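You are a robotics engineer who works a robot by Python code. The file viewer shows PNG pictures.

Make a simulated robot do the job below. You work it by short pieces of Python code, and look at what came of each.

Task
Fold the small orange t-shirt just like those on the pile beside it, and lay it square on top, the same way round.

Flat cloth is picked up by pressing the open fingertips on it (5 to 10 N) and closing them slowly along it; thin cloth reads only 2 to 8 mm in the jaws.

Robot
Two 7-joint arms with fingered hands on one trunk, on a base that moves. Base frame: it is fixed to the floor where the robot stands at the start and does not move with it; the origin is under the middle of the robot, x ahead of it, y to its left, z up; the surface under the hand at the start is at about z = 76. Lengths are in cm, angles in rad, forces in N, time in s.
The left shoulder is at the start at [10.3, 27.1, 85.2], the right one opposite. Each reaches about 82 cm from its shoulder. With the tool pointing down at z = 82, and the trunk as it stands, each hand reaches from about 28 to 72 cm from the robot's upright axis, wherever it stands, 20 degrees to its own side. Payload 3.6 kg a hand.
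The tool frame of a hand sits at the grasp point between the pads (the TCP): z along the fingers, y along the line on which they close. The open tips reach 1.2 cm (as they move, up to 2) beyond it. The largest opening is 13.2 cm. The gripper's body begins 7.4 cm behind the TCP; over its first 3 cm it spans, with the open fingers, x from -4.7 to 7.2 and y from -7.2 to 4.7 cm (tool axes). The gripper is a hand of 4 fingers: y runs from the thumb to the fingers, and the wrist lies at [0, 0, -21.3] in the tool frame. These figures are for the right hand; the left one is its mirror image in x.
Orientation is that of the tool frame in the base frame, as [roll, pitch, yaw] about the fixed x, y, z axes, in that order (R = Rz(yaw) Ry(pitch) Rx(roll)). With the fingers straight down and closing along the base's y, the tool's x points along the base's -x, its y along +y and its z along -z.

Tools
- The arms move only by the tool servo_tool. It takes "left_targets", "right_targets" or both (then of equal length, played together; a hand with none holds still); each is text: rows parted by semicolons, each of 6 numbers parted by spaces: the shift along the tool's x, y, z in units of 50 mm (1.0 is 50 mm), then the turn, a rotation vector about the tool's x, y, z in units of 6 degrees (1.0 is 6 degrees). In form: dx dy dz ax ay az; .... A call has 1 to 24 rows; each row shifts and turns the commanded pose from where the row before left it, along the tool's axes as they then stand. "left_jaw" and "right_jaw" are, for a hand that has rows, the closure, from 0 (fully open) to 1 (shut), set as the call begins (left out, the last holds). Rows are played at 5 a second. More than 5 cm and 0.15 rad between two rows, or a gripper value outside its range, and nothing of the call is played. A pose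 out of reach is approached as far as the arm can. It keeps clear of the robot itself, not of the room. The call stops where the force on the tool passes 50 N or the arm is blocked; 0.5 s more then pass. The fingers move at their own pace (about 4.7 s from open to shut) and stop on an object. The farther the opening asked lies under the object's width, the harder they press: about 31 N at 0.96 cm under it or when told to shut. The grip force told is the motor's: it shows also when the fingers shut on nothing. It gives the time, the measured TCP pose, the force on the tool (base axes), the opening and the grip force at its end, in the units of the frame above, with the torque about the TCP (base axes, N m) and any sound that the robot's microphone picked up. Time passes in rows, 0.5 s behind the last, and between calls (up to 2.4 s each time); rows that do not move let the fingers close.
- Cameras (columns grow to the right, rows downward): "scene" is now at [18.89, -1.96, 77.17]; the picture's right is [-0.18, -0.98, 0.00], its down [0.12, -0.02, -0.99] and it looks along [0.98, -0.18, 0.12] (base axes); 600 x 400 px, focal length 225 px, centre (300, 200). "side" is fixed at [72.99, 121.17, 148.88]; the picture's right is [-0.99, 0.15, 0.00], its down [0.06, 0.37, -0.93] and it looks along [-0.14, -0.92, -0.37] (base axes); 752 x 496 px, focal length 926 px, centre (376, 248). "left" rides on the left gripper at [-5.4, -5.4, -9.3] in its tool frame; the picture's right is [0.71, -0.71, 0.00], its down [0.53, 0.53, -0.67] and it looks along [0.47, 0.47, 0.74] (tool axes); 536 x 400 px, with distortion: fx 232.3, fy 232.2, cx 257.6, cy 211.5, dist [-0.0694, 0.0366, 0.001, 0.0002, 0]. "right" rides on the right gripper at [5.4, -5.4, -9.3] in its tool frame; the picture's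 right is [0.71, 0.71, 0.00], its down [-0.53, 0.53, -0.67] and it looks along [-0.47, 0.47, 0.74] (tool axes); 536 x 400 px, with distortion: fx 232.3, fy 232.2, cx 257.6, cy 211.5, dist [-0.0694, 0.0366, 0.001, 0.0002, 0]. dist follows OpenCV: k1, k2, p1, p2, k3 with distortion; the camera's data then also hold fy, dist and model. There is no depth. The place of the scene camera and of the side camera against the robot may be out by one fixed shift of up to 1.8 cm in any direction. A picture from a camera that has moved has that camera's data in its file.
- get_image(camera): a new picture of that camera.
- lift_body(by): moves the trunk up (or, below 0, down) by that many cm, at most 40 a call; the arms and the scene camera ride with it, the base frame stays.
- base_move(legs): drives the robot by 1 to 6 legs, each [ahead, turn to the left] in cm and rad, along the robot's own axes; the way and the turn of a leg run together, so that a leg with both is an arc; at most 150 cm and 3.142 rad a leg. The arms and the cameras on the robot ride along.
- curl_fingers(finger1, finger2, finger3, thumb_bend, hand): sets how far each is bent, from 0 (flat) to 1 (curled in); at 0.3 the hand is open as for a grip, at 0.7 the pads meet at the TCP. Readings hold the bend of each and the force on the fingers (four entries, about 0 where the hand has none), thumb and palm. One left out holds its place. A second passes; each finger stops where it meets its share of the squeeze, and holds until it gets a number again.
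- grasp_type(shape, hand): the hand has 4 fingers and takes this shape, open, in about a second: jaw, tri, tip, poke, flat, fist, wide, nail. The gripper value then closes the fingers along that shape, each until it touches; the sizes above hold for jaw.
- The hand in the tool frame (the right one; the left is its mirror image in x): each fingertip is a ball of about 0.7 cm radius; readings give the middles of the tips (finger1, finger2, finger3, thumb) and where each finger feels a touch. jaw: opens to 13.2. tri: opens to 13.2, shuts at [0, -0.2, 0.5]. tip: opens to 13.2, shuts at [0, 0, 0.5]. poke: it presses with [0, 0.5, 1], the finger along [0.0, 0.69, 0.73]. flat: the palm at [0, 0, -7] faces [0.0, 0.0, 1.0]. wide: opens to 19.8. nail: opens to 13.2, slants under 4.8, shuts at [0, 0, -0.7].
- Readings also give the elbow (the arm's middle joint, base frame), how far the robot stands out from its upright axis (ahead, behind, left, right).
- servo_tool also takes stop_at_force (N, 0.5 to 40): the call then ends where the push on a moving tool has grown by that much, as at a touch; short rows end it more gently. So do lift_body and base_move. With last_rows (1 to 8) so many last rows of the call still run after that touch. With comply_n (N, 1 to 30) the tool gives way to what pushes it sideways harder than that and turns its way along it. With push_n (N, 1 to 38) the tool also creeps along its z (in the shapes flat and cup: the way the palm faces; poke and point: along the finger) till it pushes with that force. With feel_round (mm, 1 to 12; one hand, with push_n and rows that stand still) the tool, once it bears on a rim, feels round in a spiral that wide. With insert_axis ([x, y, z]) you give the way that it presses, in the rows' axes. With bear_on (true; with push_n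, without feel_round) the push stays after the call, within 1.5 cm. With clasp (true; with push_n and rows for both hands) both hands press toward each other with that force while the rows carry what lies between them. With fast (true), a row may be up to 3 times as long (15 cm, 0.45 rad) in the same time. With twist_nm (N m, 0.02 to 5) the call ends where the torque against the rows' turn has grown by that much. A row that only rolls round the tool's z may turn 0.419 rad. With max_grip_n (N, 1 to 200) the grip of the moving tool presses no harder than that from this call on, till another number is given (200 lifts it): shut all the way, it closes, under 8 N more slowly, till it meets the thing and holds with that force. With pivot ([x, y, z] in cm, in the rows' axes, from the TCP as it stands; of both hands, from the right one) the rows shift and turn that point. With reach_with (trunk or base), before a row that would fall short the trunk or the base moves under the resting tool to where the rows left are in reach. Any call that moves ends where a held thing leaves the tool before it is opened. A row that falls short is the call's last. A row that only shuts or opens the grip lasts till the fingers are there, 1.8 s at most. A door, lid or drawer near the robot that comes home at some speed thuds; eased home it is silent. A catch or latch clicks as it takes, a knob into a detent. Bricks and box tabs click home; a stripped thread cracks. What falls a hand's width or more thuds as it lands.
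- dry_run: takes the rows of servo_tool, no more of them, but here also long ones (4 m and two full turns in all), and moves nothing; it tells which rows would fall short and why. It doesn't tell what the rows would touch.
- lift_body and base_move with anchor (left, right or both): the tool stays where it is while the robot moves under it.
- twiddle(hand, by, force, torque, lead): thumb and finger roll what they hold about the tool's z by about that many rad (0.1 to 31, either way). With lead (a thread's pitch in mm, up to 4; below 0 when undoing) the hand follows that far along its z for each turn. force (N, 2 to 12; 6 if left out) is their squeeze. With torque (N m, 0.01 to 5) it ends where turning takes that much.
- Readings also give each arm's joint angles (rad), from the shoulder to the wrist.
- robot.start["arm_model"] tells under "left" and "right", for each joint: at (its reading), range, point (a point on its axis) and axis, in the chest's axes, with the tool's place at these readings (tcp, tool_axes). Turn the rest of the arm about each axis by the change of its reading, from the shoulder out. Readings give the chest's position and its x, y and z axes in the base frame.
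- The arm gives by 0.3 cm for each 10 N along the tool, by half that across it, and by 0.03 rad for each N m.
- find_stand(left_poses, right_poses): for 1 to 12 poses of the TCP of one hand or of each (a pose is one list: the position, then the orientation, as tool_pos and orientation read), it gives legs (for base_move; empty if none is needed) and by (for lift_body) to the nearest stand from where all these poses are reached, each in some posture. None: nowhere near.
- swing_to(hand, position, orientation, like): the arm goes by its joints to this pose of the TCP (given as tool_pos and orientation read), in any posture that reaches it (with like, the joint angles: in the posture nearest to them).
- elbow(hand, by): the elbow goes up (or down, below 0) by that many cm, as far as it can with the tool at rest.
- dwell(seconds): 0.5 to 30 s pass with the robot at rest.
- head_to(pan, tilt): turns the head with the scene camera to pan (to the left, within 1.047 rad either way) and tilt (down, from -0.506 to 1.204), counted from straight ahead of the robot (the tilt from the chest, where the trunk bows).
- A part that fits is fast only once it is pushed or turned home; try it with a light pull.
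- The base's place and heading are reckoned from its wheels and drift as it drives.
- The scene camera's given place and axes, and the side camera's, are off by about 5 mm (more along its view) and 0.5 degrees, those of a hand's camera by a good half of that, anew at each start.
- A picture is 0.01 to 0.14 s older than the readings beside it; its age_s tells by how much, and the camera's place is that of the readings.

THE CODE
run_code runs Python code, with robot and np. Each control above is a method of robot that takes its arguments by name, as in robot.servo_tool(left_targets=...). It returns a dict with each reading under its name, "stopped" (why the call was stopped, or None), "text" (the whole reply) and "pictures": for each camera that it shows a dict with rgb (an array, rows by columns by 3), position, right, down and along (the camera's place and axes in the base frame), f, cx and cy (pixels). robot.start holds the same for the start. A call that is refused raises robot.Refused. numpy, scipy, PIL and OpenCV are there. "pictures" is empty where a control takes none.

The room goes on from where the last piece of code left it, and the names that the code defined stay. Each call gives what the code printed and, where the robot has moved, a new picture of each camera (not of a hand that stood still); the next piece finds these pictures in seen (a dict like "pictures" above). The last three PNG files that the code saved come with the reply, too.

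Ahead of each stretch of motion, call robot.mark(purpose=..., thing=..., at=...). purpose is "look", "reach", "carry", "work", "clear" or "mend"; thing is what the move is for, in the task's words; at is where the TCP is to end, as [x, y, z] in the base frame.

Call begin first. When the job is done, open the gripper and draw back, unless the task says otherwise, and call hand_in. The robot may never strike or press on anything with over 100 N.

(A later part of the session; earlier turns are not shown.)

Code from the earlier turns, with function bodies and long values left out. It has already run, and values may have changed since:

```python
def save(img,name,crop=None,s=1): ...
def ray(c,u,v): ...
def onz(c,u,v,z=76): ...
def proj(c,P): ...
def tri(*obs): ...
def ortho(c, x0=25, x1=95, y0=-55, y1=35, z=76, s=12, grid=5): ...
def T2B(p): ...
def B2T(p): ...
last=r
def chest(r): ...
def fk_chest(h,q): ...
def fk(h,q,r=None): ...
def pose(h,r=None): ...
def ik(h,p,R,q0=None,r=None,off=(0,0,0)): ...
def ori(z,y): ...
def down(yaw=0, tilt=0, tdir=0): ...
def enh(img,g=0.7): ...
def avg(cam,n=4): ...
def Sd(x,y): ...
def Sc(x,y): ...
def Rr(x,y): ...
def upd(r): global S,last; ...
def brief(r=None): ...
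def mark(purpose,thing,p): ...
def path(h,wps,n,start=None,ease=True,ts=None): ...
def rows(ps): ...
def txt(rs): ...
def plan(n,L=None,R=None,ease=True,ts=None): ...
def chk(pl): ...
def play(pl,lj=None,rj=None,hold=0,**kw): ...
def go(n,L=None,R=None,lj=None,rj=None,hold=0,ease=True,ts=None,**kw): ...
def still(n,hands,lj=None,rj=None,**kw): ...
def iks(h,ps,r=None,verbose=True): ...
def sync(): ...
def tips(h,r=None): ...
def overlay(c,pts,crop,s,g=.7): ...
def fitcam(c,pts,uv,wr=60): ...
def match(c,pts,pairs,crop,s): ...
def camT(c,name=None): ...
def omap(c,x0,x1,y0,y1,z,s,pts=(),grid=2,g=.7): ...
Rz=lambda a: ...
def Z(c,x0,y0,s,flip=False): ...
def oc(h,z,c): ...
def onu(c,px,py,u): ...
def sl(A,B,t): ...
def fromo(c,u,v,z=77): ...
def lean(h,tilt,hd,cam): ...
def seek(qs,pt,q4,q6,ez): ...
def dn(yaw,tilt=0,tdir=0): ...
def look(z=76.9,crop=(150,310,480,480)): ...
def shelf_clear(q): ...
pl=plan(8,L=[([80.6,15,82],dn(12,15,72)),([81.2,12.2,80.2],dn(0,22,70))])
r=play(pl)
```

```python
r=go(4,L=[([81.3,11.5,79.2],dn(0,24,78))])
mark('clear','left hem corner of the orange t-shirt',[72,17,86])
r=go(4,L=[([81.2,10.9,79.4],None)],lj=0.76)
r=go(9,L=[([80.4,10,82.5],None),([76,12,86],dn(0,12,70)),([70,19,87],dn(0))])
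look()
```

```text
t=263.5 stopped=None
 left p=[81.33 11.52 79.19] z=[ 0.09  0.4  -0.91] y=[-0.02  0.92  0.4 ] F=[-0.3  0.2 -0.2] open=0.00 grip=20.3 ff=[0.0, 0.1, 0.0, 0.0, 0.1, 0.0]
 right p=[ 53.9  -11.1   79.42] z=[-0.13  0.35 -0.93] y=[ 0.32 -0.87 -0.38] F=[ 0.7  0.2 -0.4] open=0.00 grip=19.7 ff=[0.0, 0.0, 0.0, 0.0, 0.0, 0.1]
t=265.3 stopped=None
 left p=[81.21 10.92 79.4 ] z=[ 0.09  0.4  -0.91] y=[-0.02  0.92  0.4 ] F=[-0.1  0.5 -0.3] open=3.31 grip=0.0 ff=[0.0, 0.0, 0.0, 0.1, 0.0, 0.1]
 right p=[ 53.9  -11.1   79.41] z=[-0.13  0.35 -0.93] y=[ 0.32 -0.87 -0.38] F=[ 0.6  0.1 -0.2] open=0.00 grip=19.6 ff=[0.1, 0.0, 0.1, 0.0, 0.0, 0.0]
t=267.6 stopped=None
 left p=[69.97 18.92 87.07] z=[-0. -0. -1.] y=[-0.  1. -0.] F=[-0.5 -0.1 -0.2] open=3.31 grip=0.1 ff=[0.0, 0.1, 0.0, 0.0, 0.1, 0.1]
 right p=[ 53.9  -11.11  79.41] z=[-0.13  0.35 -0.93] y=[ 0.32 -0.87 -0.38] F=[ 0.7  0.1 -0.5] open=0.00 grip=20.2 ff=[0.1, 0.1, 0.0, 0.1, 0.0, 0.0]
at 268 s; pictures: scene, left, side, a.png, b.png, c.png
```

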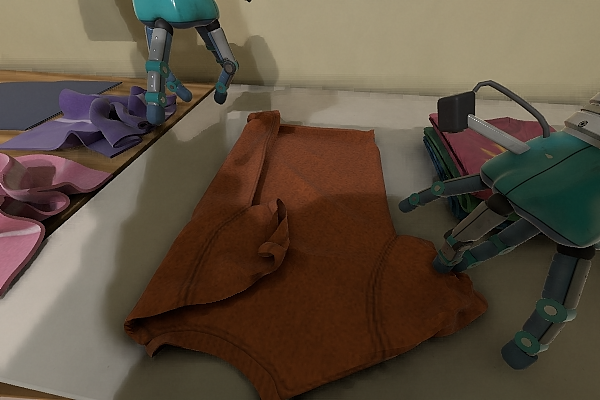

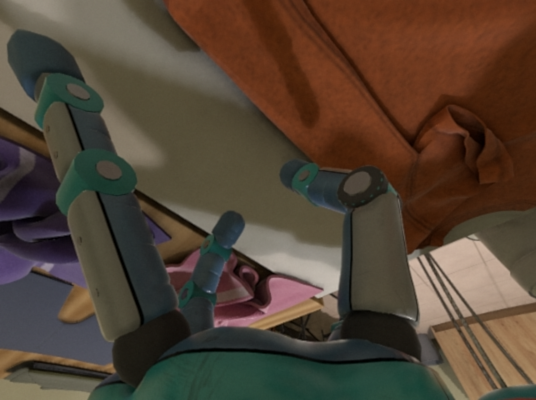

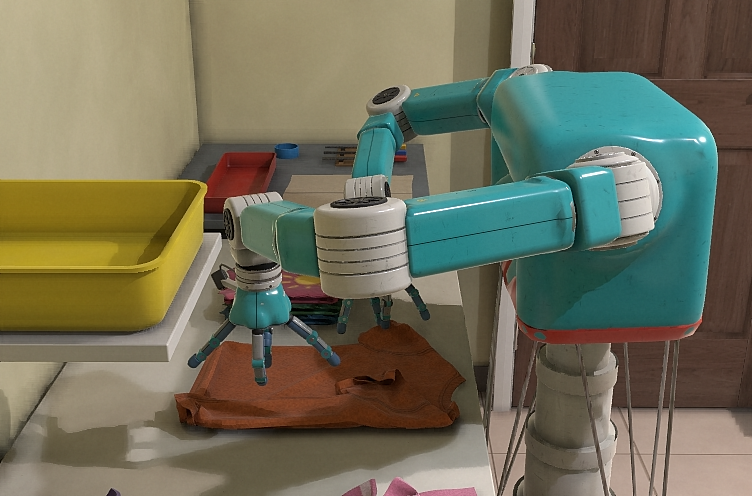

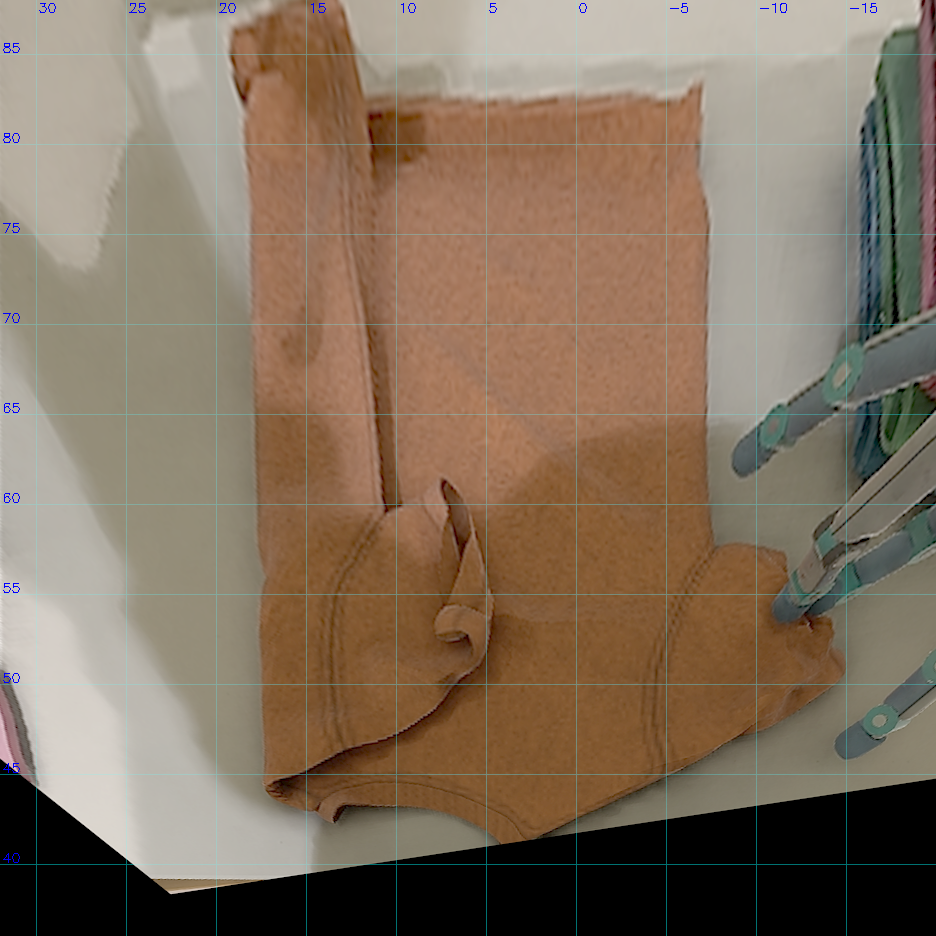

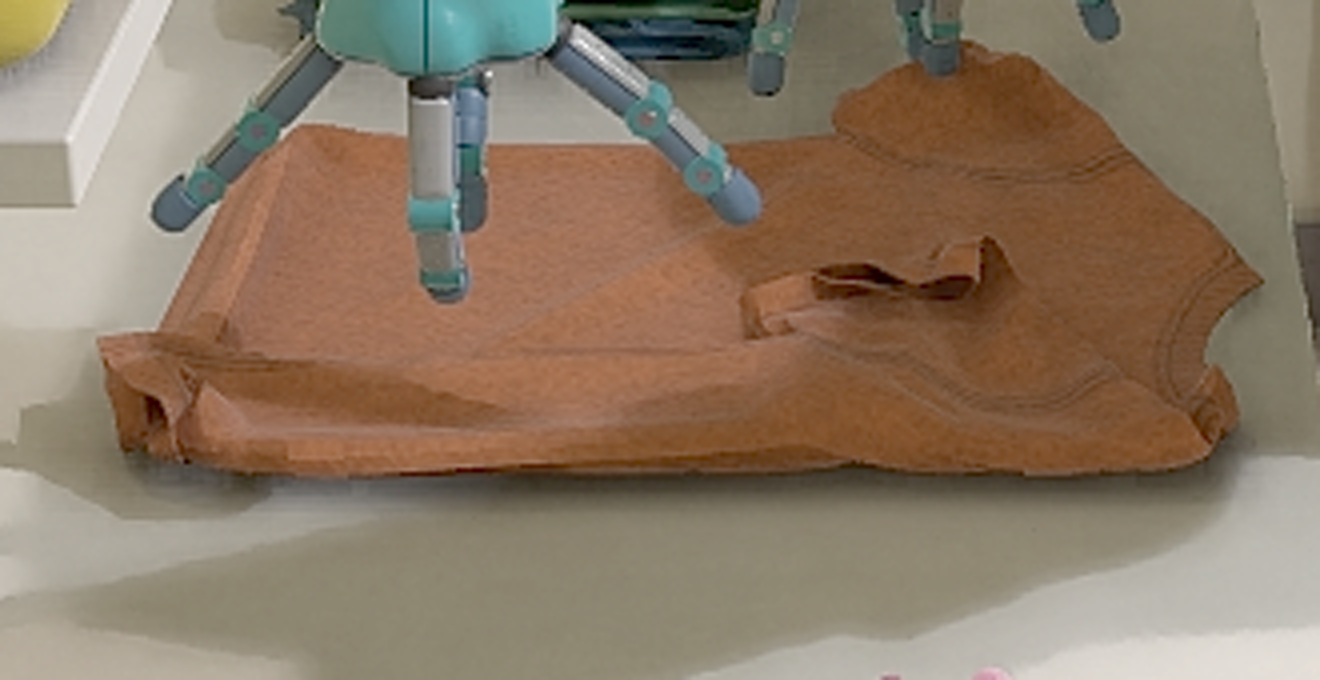

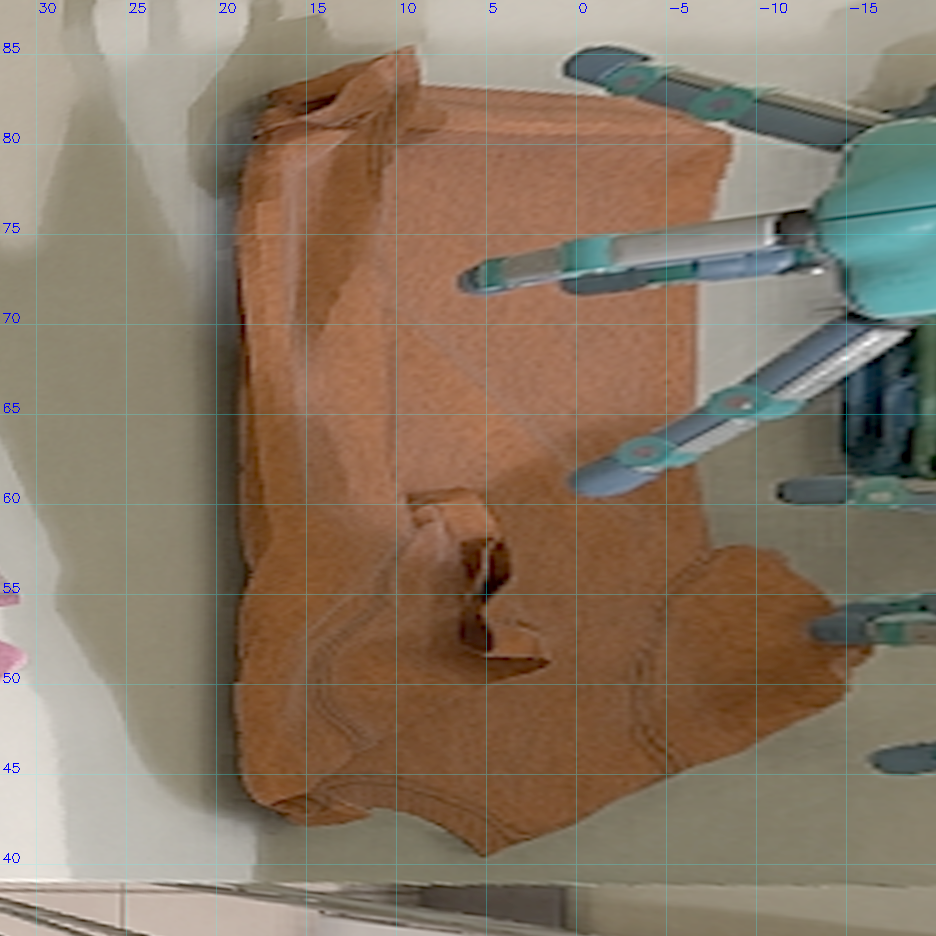

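```python
mark('work','smooth the left cuff of the orange t-shirt',[55.3,4.2,78.4])
r=upd(robot.grasp_type(shape='jaw',hand='left'))
pl=plan(20,L=[([61,15.5,84.5],dn(35)),([55.3,12.6,79.7],dn(45)),([55.3,9,79.0],None),([55.3,4.6,78.3],None)],ts=[0,.35,.65,.82,1]); chk(pl)
r=play(pl,lj=0.6)
r=go(12,L=[([55.6,5,81.5],None),([68,11,85],None),([80.3,14,82.5],dn(45))],ts=[0,.17,.6,1])
look()
```

```text
left n 20 max step cm 2.04 rad 0.100
every row is in reach
left fingertips at the last pose, as now bent (base frame): [[61.3, 0.1, 77.8], [51.1, 1.6, 77.7], [49.3, -8.6, 77.8], [59.5, -10.1, 77.7]]
t=272.9 stopped=None
 left p=[55.28  4.58 78.32] z=[-0.01 -0.   -1.  ] y=[-0.71  0.71  0.  ] F=[-0.5  0.5 -0.2] open=5.28 grip=0.0 ff=[0.1, 0.1, 0.1, 0.1, 0.1, 0.0]
 right p=[ 53.89 -11.11  79.42] z=[-0.13  0.35 -0.93] y=[ 0.32 -0.87 -0.38] F=[ 0.5  0.1 -0.5] open=0.00 grip=19.7 ff=[0.1, 0.0, 0.0, 0.0, 0.0, 0.1]
t=275.8 stopped=None
 left p=[80.25 14.08 82.62] z=[-0.  0. -1.] y=[-0.71  0.71  0.  ] F=[-0.2  0.3 -0.2] open=5.28 grip=0.0 ff=[0.0, 0.1, 0.1, 0.0, 0.0, 0.1]
 right p=[ 53.9  -11.1   79.42] z=[-0.13  0.35 -0.93] y=[ 0.32 -0.87 -0.38] F=[ 0.5 -0.  -0.4] open=0.00 grip=20.6 ff=[0.0, 0.1, 0.0, 0.0, 0.0, 0.0]
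at 276 s; pictures: scene, left, side, a.png, b.png, c.png
```

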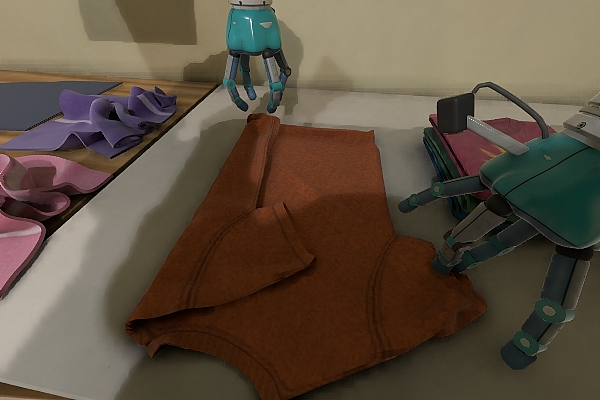

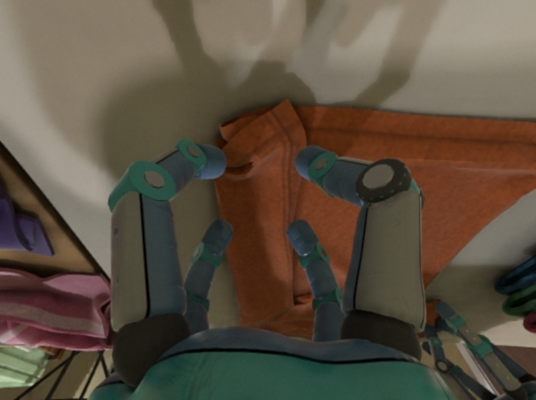

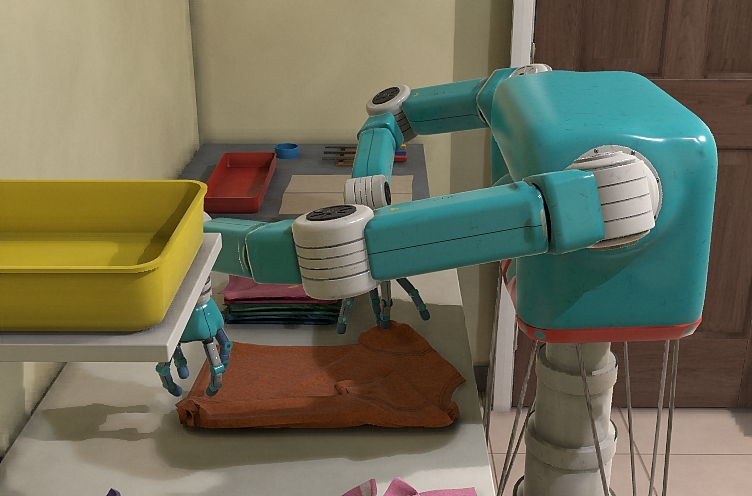

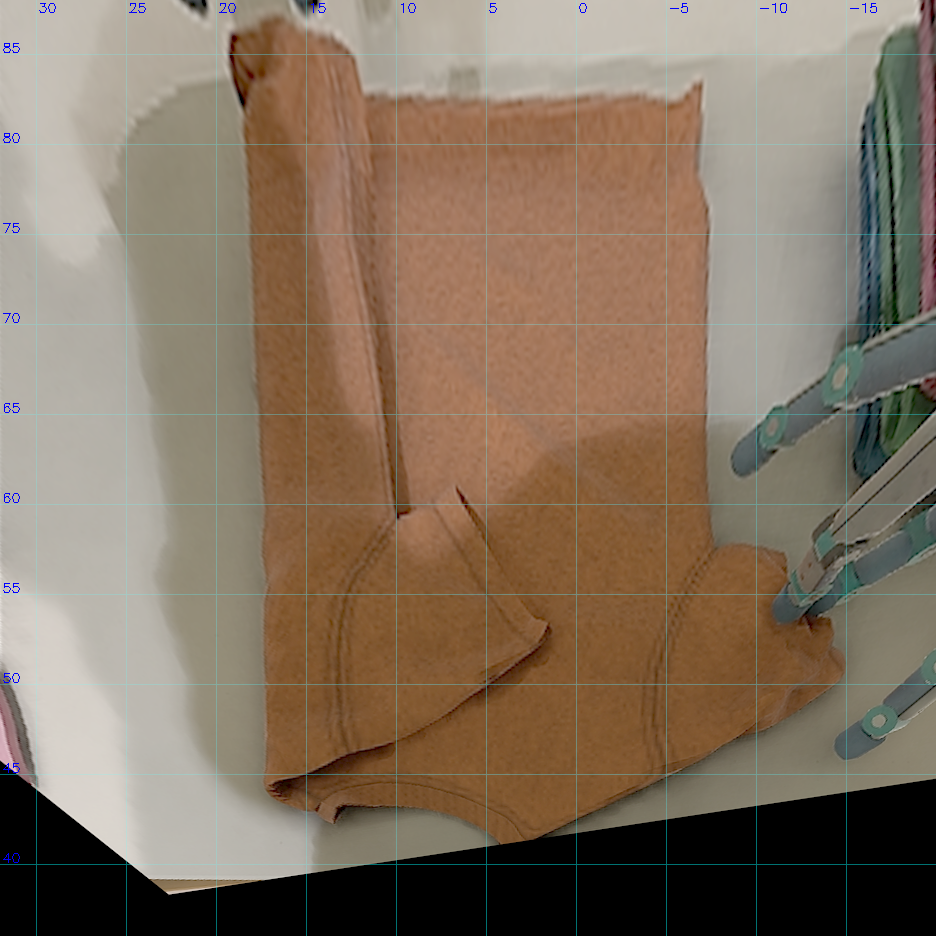

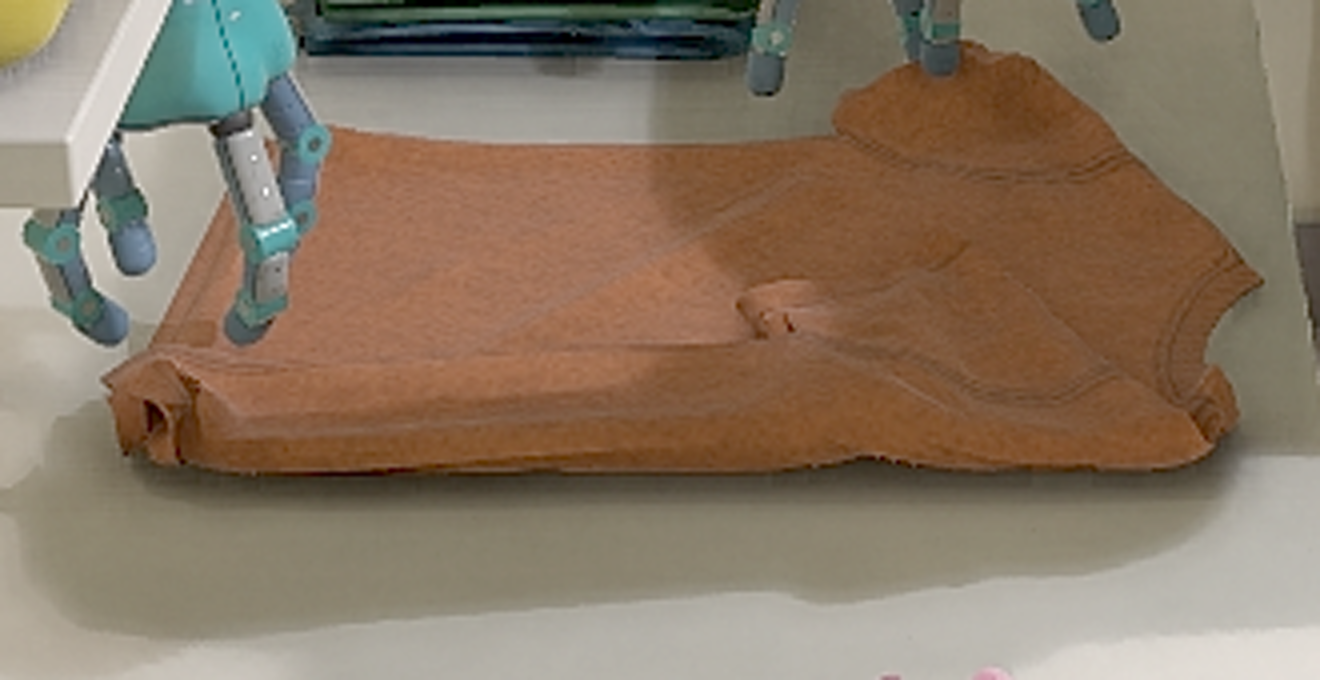

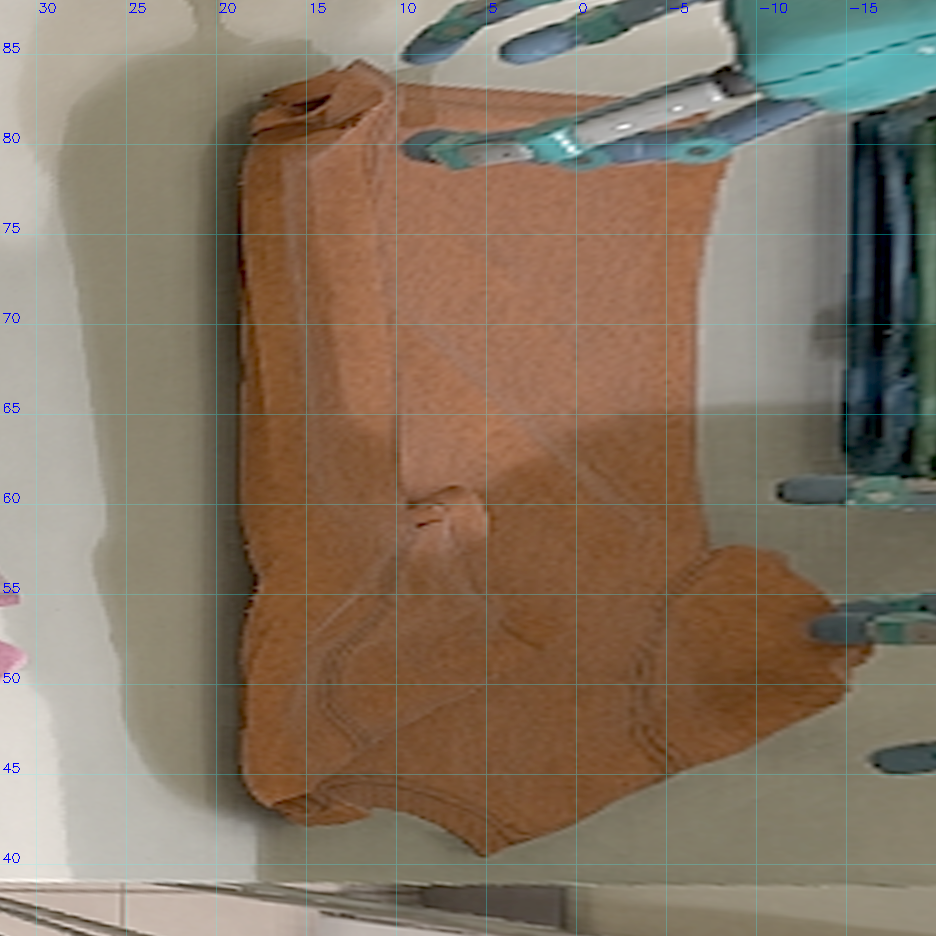

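```python
mark('work','hold the orange t-shirt down at its hem',[79.4,14.2,77.7])
r=go(8,L=[([79.4,14.2,80],None),([79.4,14.2,77.3],None)],ease=False,stop_at_force=3)
mark('work','fold the right side of the orange t-shirt in',[52.8,8.3,81.3])
pl=plan(20,R=[([54,-9,82.8],dn(197,10,110)),([53.8,-5,85.6],dn(190,0,-90)),([53.5,-0.3,86.7],dn(182,10,-92)),([53.1,4.8,85],dn(173,19,-98)),([52.8,8.3,81.5],dn(165,26,-104))]); chk(pl)
r=play(pl)
look()
for h in ('left','right'): print(h,B2T(last[h+'_elbow']).round(1),last[h+'_joint angles'])
```

```text
t=278.7 stopped=stopped in row 8 (left hand): the force on the tool changed by as much as was asked; the commanded pose now lies on the row's line, as far along as the tool got
 left p=[79.43 14.09 77.69] z=[ 0.  0. -1.] y=[-0.71  0.71  0.  ] F=[0.1 0.3 1.4] open=5.28 grip=0.0 ff=[0.1, 0.1, 0.1, 0.0, 0.1, 0.0]
 right p=[ 53.87 -11.11  79.42] z=[-0.13  0.35 -0.93] y=[ 0.32 -0.87 -0.38] F=[ 0.6  0.1 -0.4] open=0.00 grip=20.2 ff=[0.0, 0.0, 0.0, 0.0, 0.0, 0.0]
right n 20 max step cm 1.54 rad 0.066
right hand would fall short: row 18, 19, 20 (row 18: the arm would meet the robot's body; short by 0.5 cm and 0.017 rad; the last pose is in reach with the trunk moved by -30.0 cm; with reach_with the robot looks for a place from which the rows are in reach)
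right fingertips at the last pose, as now bent (base frame): [[60.3, -3.4, 81.2], [53.0, -1.2, 81.3], [46.5, 2.7, 81.1], [53.5, -0.2, 80.8]]
t=282.7 stopped=None
 left p=[79.42 14.16 77.71] z=[-0.  0. -1.] y=[-0.71  0.71  0.  ] F=[-0.  -0.4  2. ] open=5.26 grip=0.1 ff=[0.1, 0.1, 0.1, 0.1, 0.0, 0.1]
 right p=[52.98  6.67 83.38] z=[-0.07 -0.38 -0.92] y=[-0.18 -0.91  0.39] F=[ 0.4  0.2 -0.1] open=0.00 grip=19.8 ff=[0.1, 0.1, 0.0, 0.0, 0.1, 0.0]
left [ 58.4  32.4 107. ] [1.333, 0.44, -1.407, 0.995, -1.662, 1.306, 0.037]
right [ 56.  -13.5 109.6] [1.559, -0.059, -1.492, 1.363, -1.546, 1.731, 0.349]
at 283 s; pictures: scene, right, left, side, a.png, b.png, c.png
```

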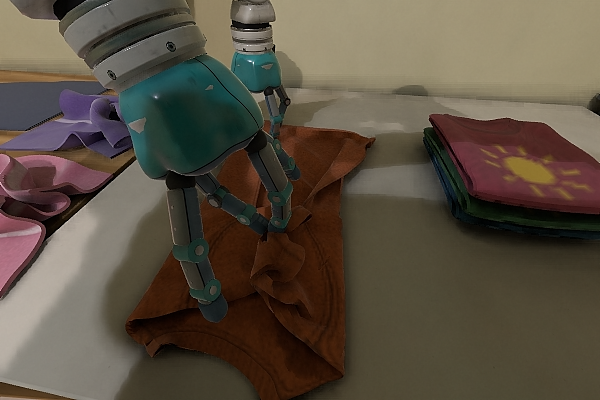

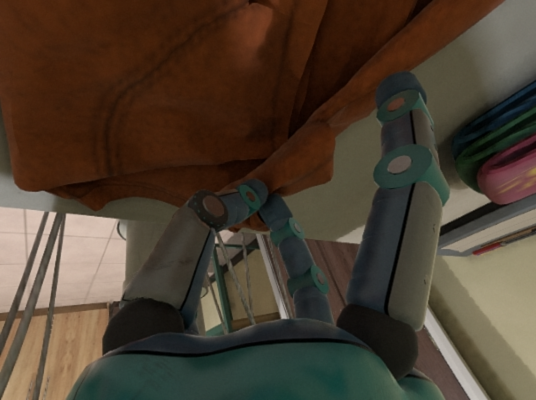

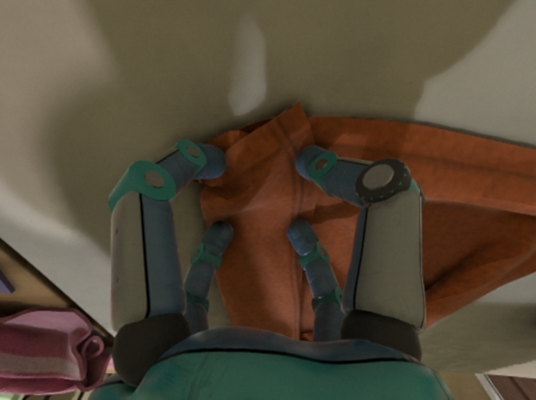

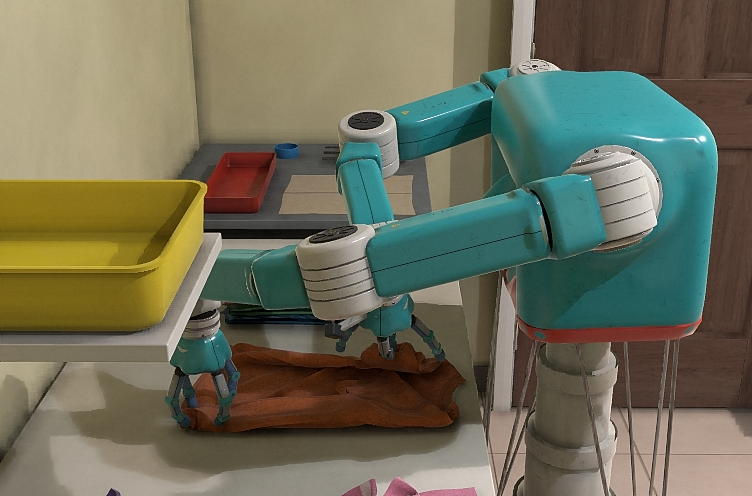

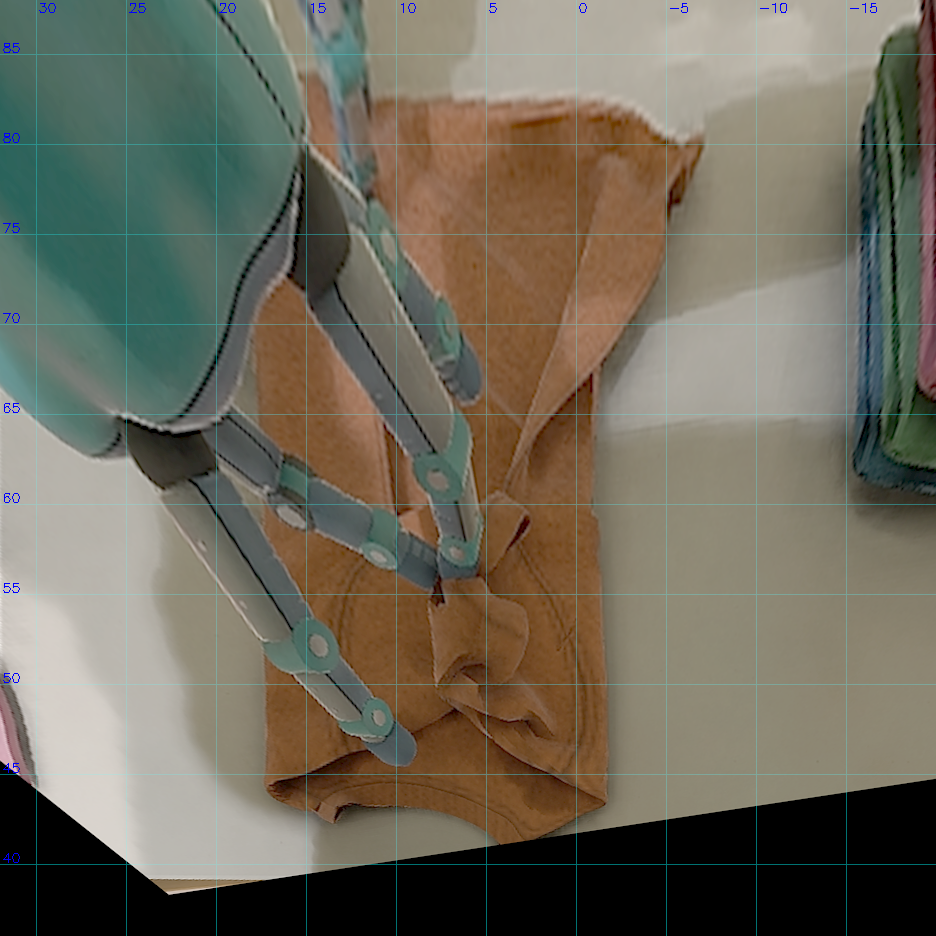

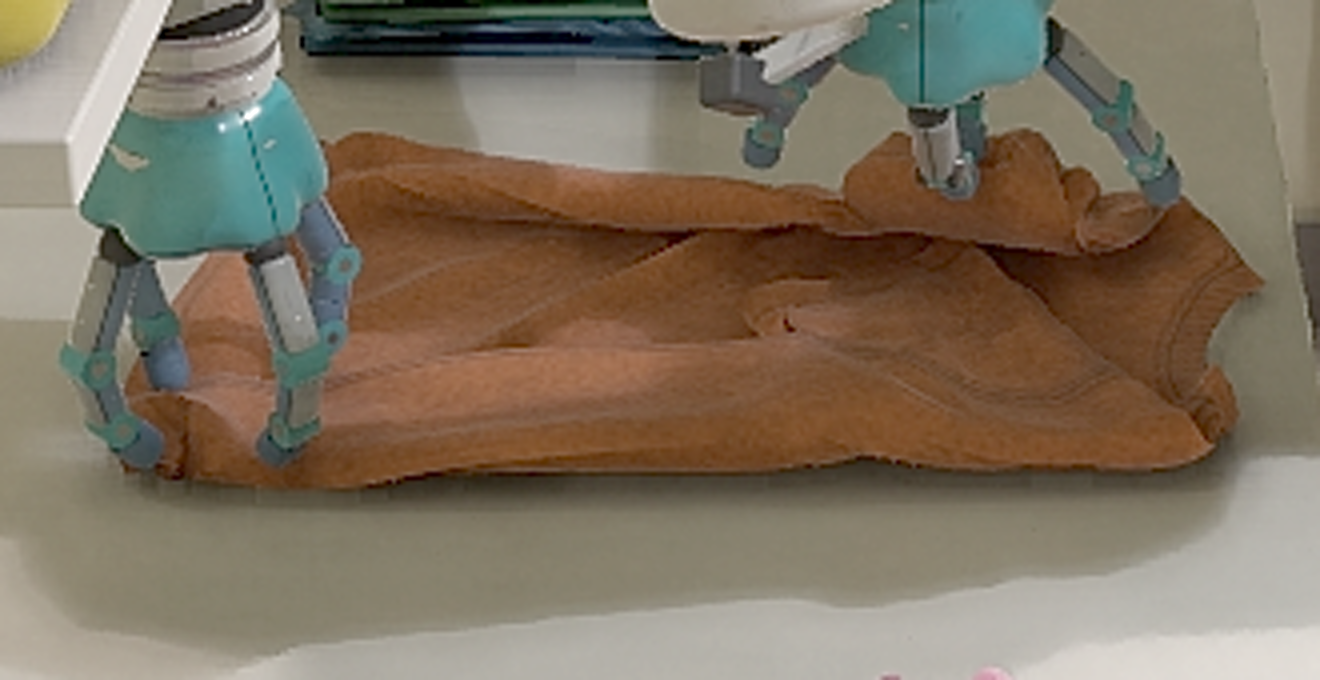

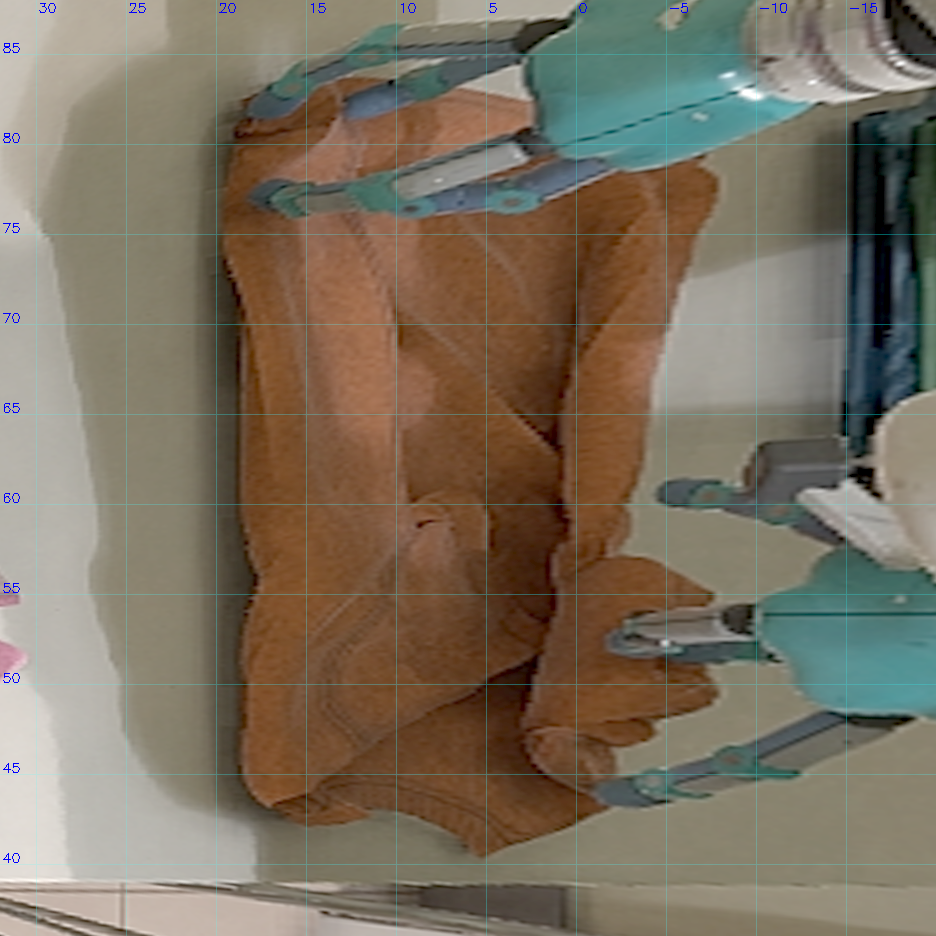

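```python
for t in (18,14,10):
    pl=plan(6,R=[([52.7,8.8,82.2],dn(166,t+2,-95)),([52.5,9.9,80.6],dn(164,t,-95))]); print(t); chk(pl)
```

```text
18
right n 6 max step cm 0.86 rad 0.029
right hand would fall short: row 1, 2, 3, 4, 5 (row 1: the arm would meet the robot's body; short by 0.3 cm and 0.017 rad; the last pose is in reach with the trunk moved by -30.0 cm; with reach_with the robot looks for a place from which the rows are in reach)
right fingertips at the last pose, as now bent (base frame): [[60.1, -1.8, 80.7], [52.9, 0.4, 80.3], [46.5, 4.6, 79.8], [53.5, 1.6, 80.0]]
14
right n 6 max step cm 1.03 rad 0.039
every row is in reach
right fingertips at the last pose, as now bent (base frame): [[60.1, -1.8, 80.6], [52.9, 0.5, 80.2], [46.5, 4.6, 79.9], [53.5, 1.6, 80.0]]
10
right n 6 max step cm 1.19 rad 0.052
every row is in reach
right fingertips at the last pose, as now bent (base frame): [[60.1, -1.7, 80.5], [52.9, 0.5, 80.1], [46.5, 4.7, 80.0], [53.5, 1.7, 80.0]]
at 283 s; pictures: scene, side
```

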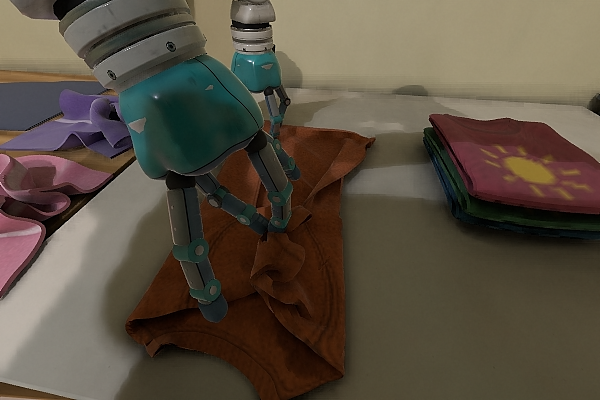

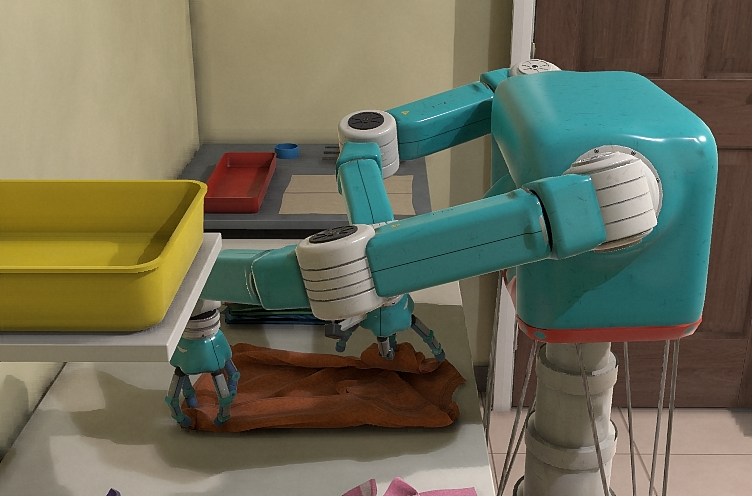

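```python
brief()
look()
```

```text
t=282.7 stopped=None
 left p=[79.42 14.16 77.71] z=[-0.  0. -1.] y=[-0.71  0.71  0.  ] F=[-0.  -0.4  2. ] open=5.26 grip=0.1 ff=[0.1, 0.1, 0.1, 0.1, 0.0, 0.1]
 right p=[52.98  6.67 83.38] z=[-0.07 -0.38 -0.92] y=[-0.18 -0.91  0.39] F=[ 0.4  0.2 -0.1] open=0.00 grip=19.8 ff=[0.1, 0.1, 0.0, 0.0, 0.1, 0.0]
at 283 s; pictures: a.png, b.png, c.png
```

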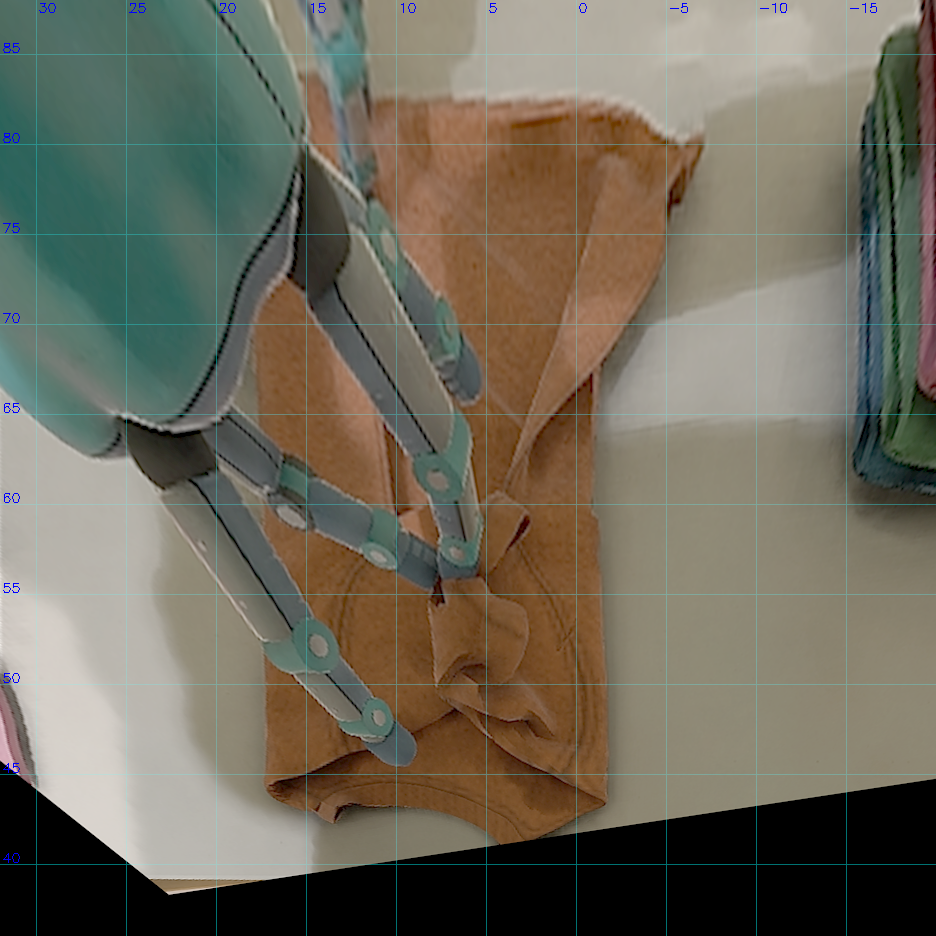

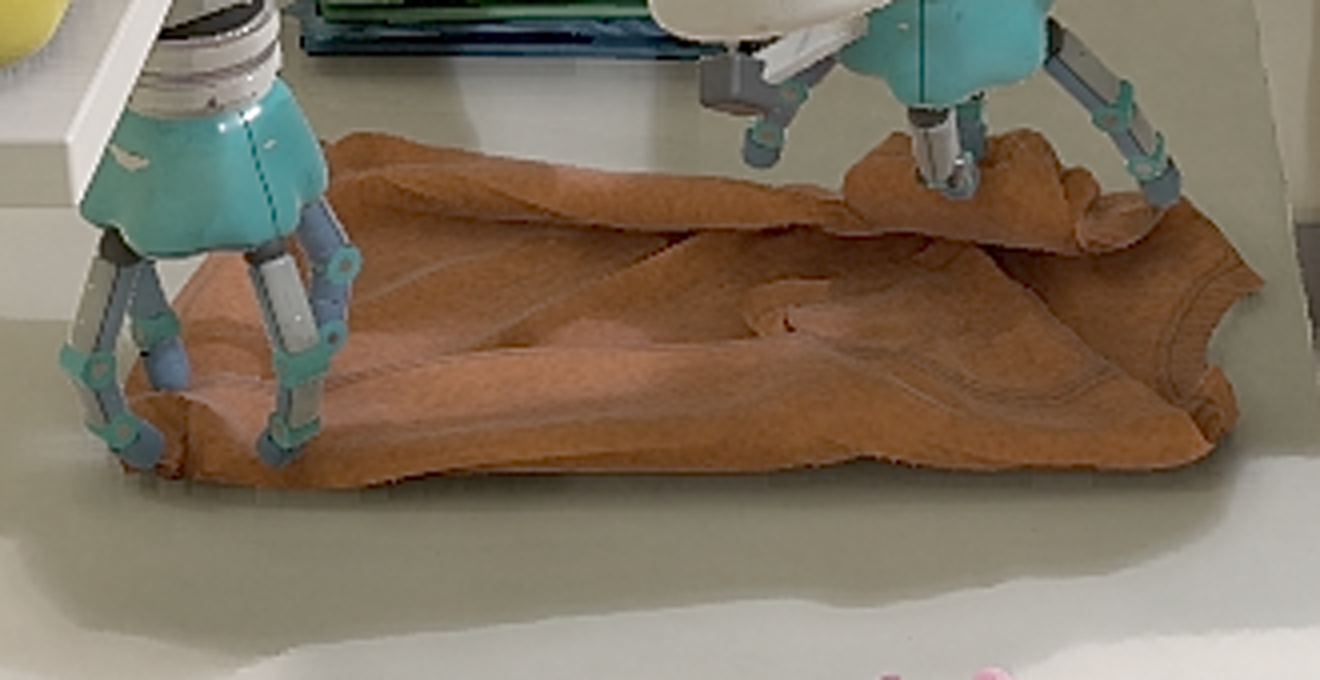

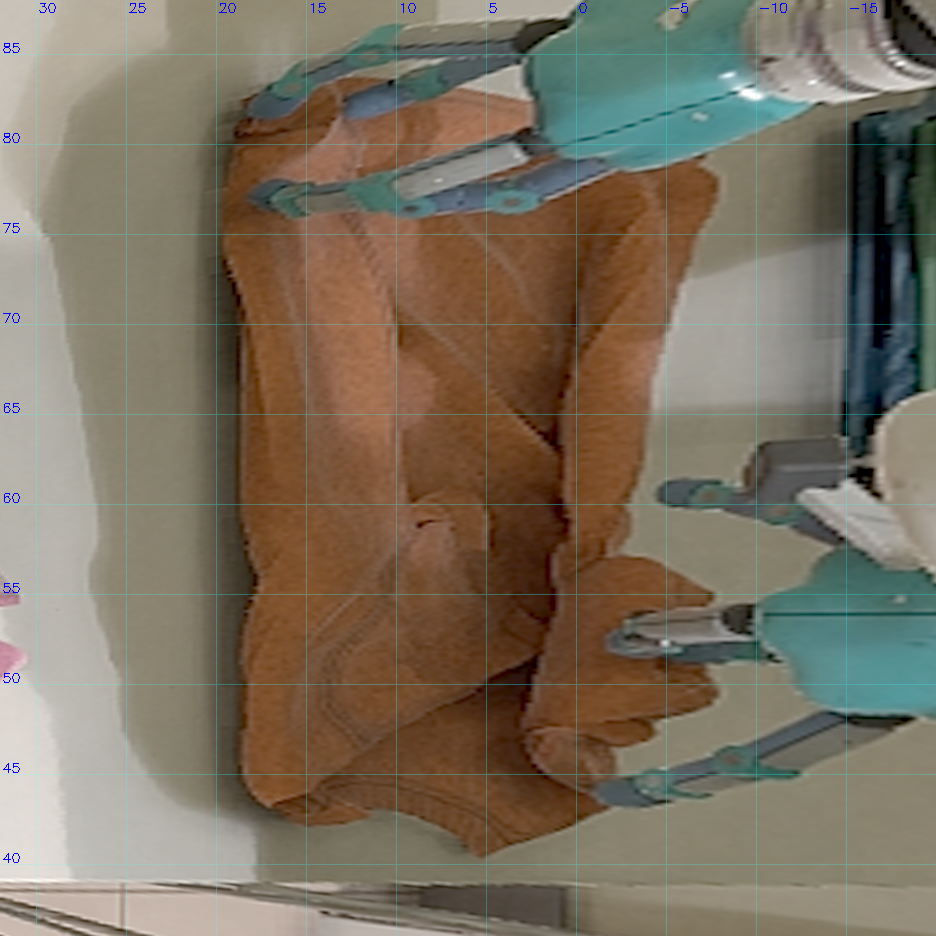

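```python
pl=plan(6,R=[([52.7,8.8,82.2],dn(166,12,-95)),([52.5,9.9,80.6],dn(164,10,-95))])
chk(pl)
mark('work','right sleeve of the orange t-shirt',[52.5,9.9,80.6])
play(pl)
look()
```

```text
right n 6 max step cm 1.19 rad 0.052
every row is in reach
right fingertips at the last pose, as now bent (base frame): [[60.1, -1.7, 80.5], [52.9, 0.5, 80.1], [46.5, 4.7, 80.0], [53.5, 1.7, 80.0]]
t=284.5 stopped=None
 left p=[79.42 14.16 77.69] z=[ 0.  0. -1.] y=[-0.71  0.71  0.  ] F=[0.2 0.1 1.7] open=5.33 grip=0.0 ff=[0.1, 0.0, 0.1, 0.1, 0.1, 0.1]
 right p=[52.47 10.   80.6 ] z=[-0.02 -0.18 -0.98] y=[-0.27 -0.95  0.17] F=[ 1.  -0.  -0.2] open=0.00 grip=20.0 ff=[0.1, 0.1, 0.1, 0.0, 0.0, 0.0]
at 285 s; pictures: scene, right, side, a.png, b.png, c.png
```

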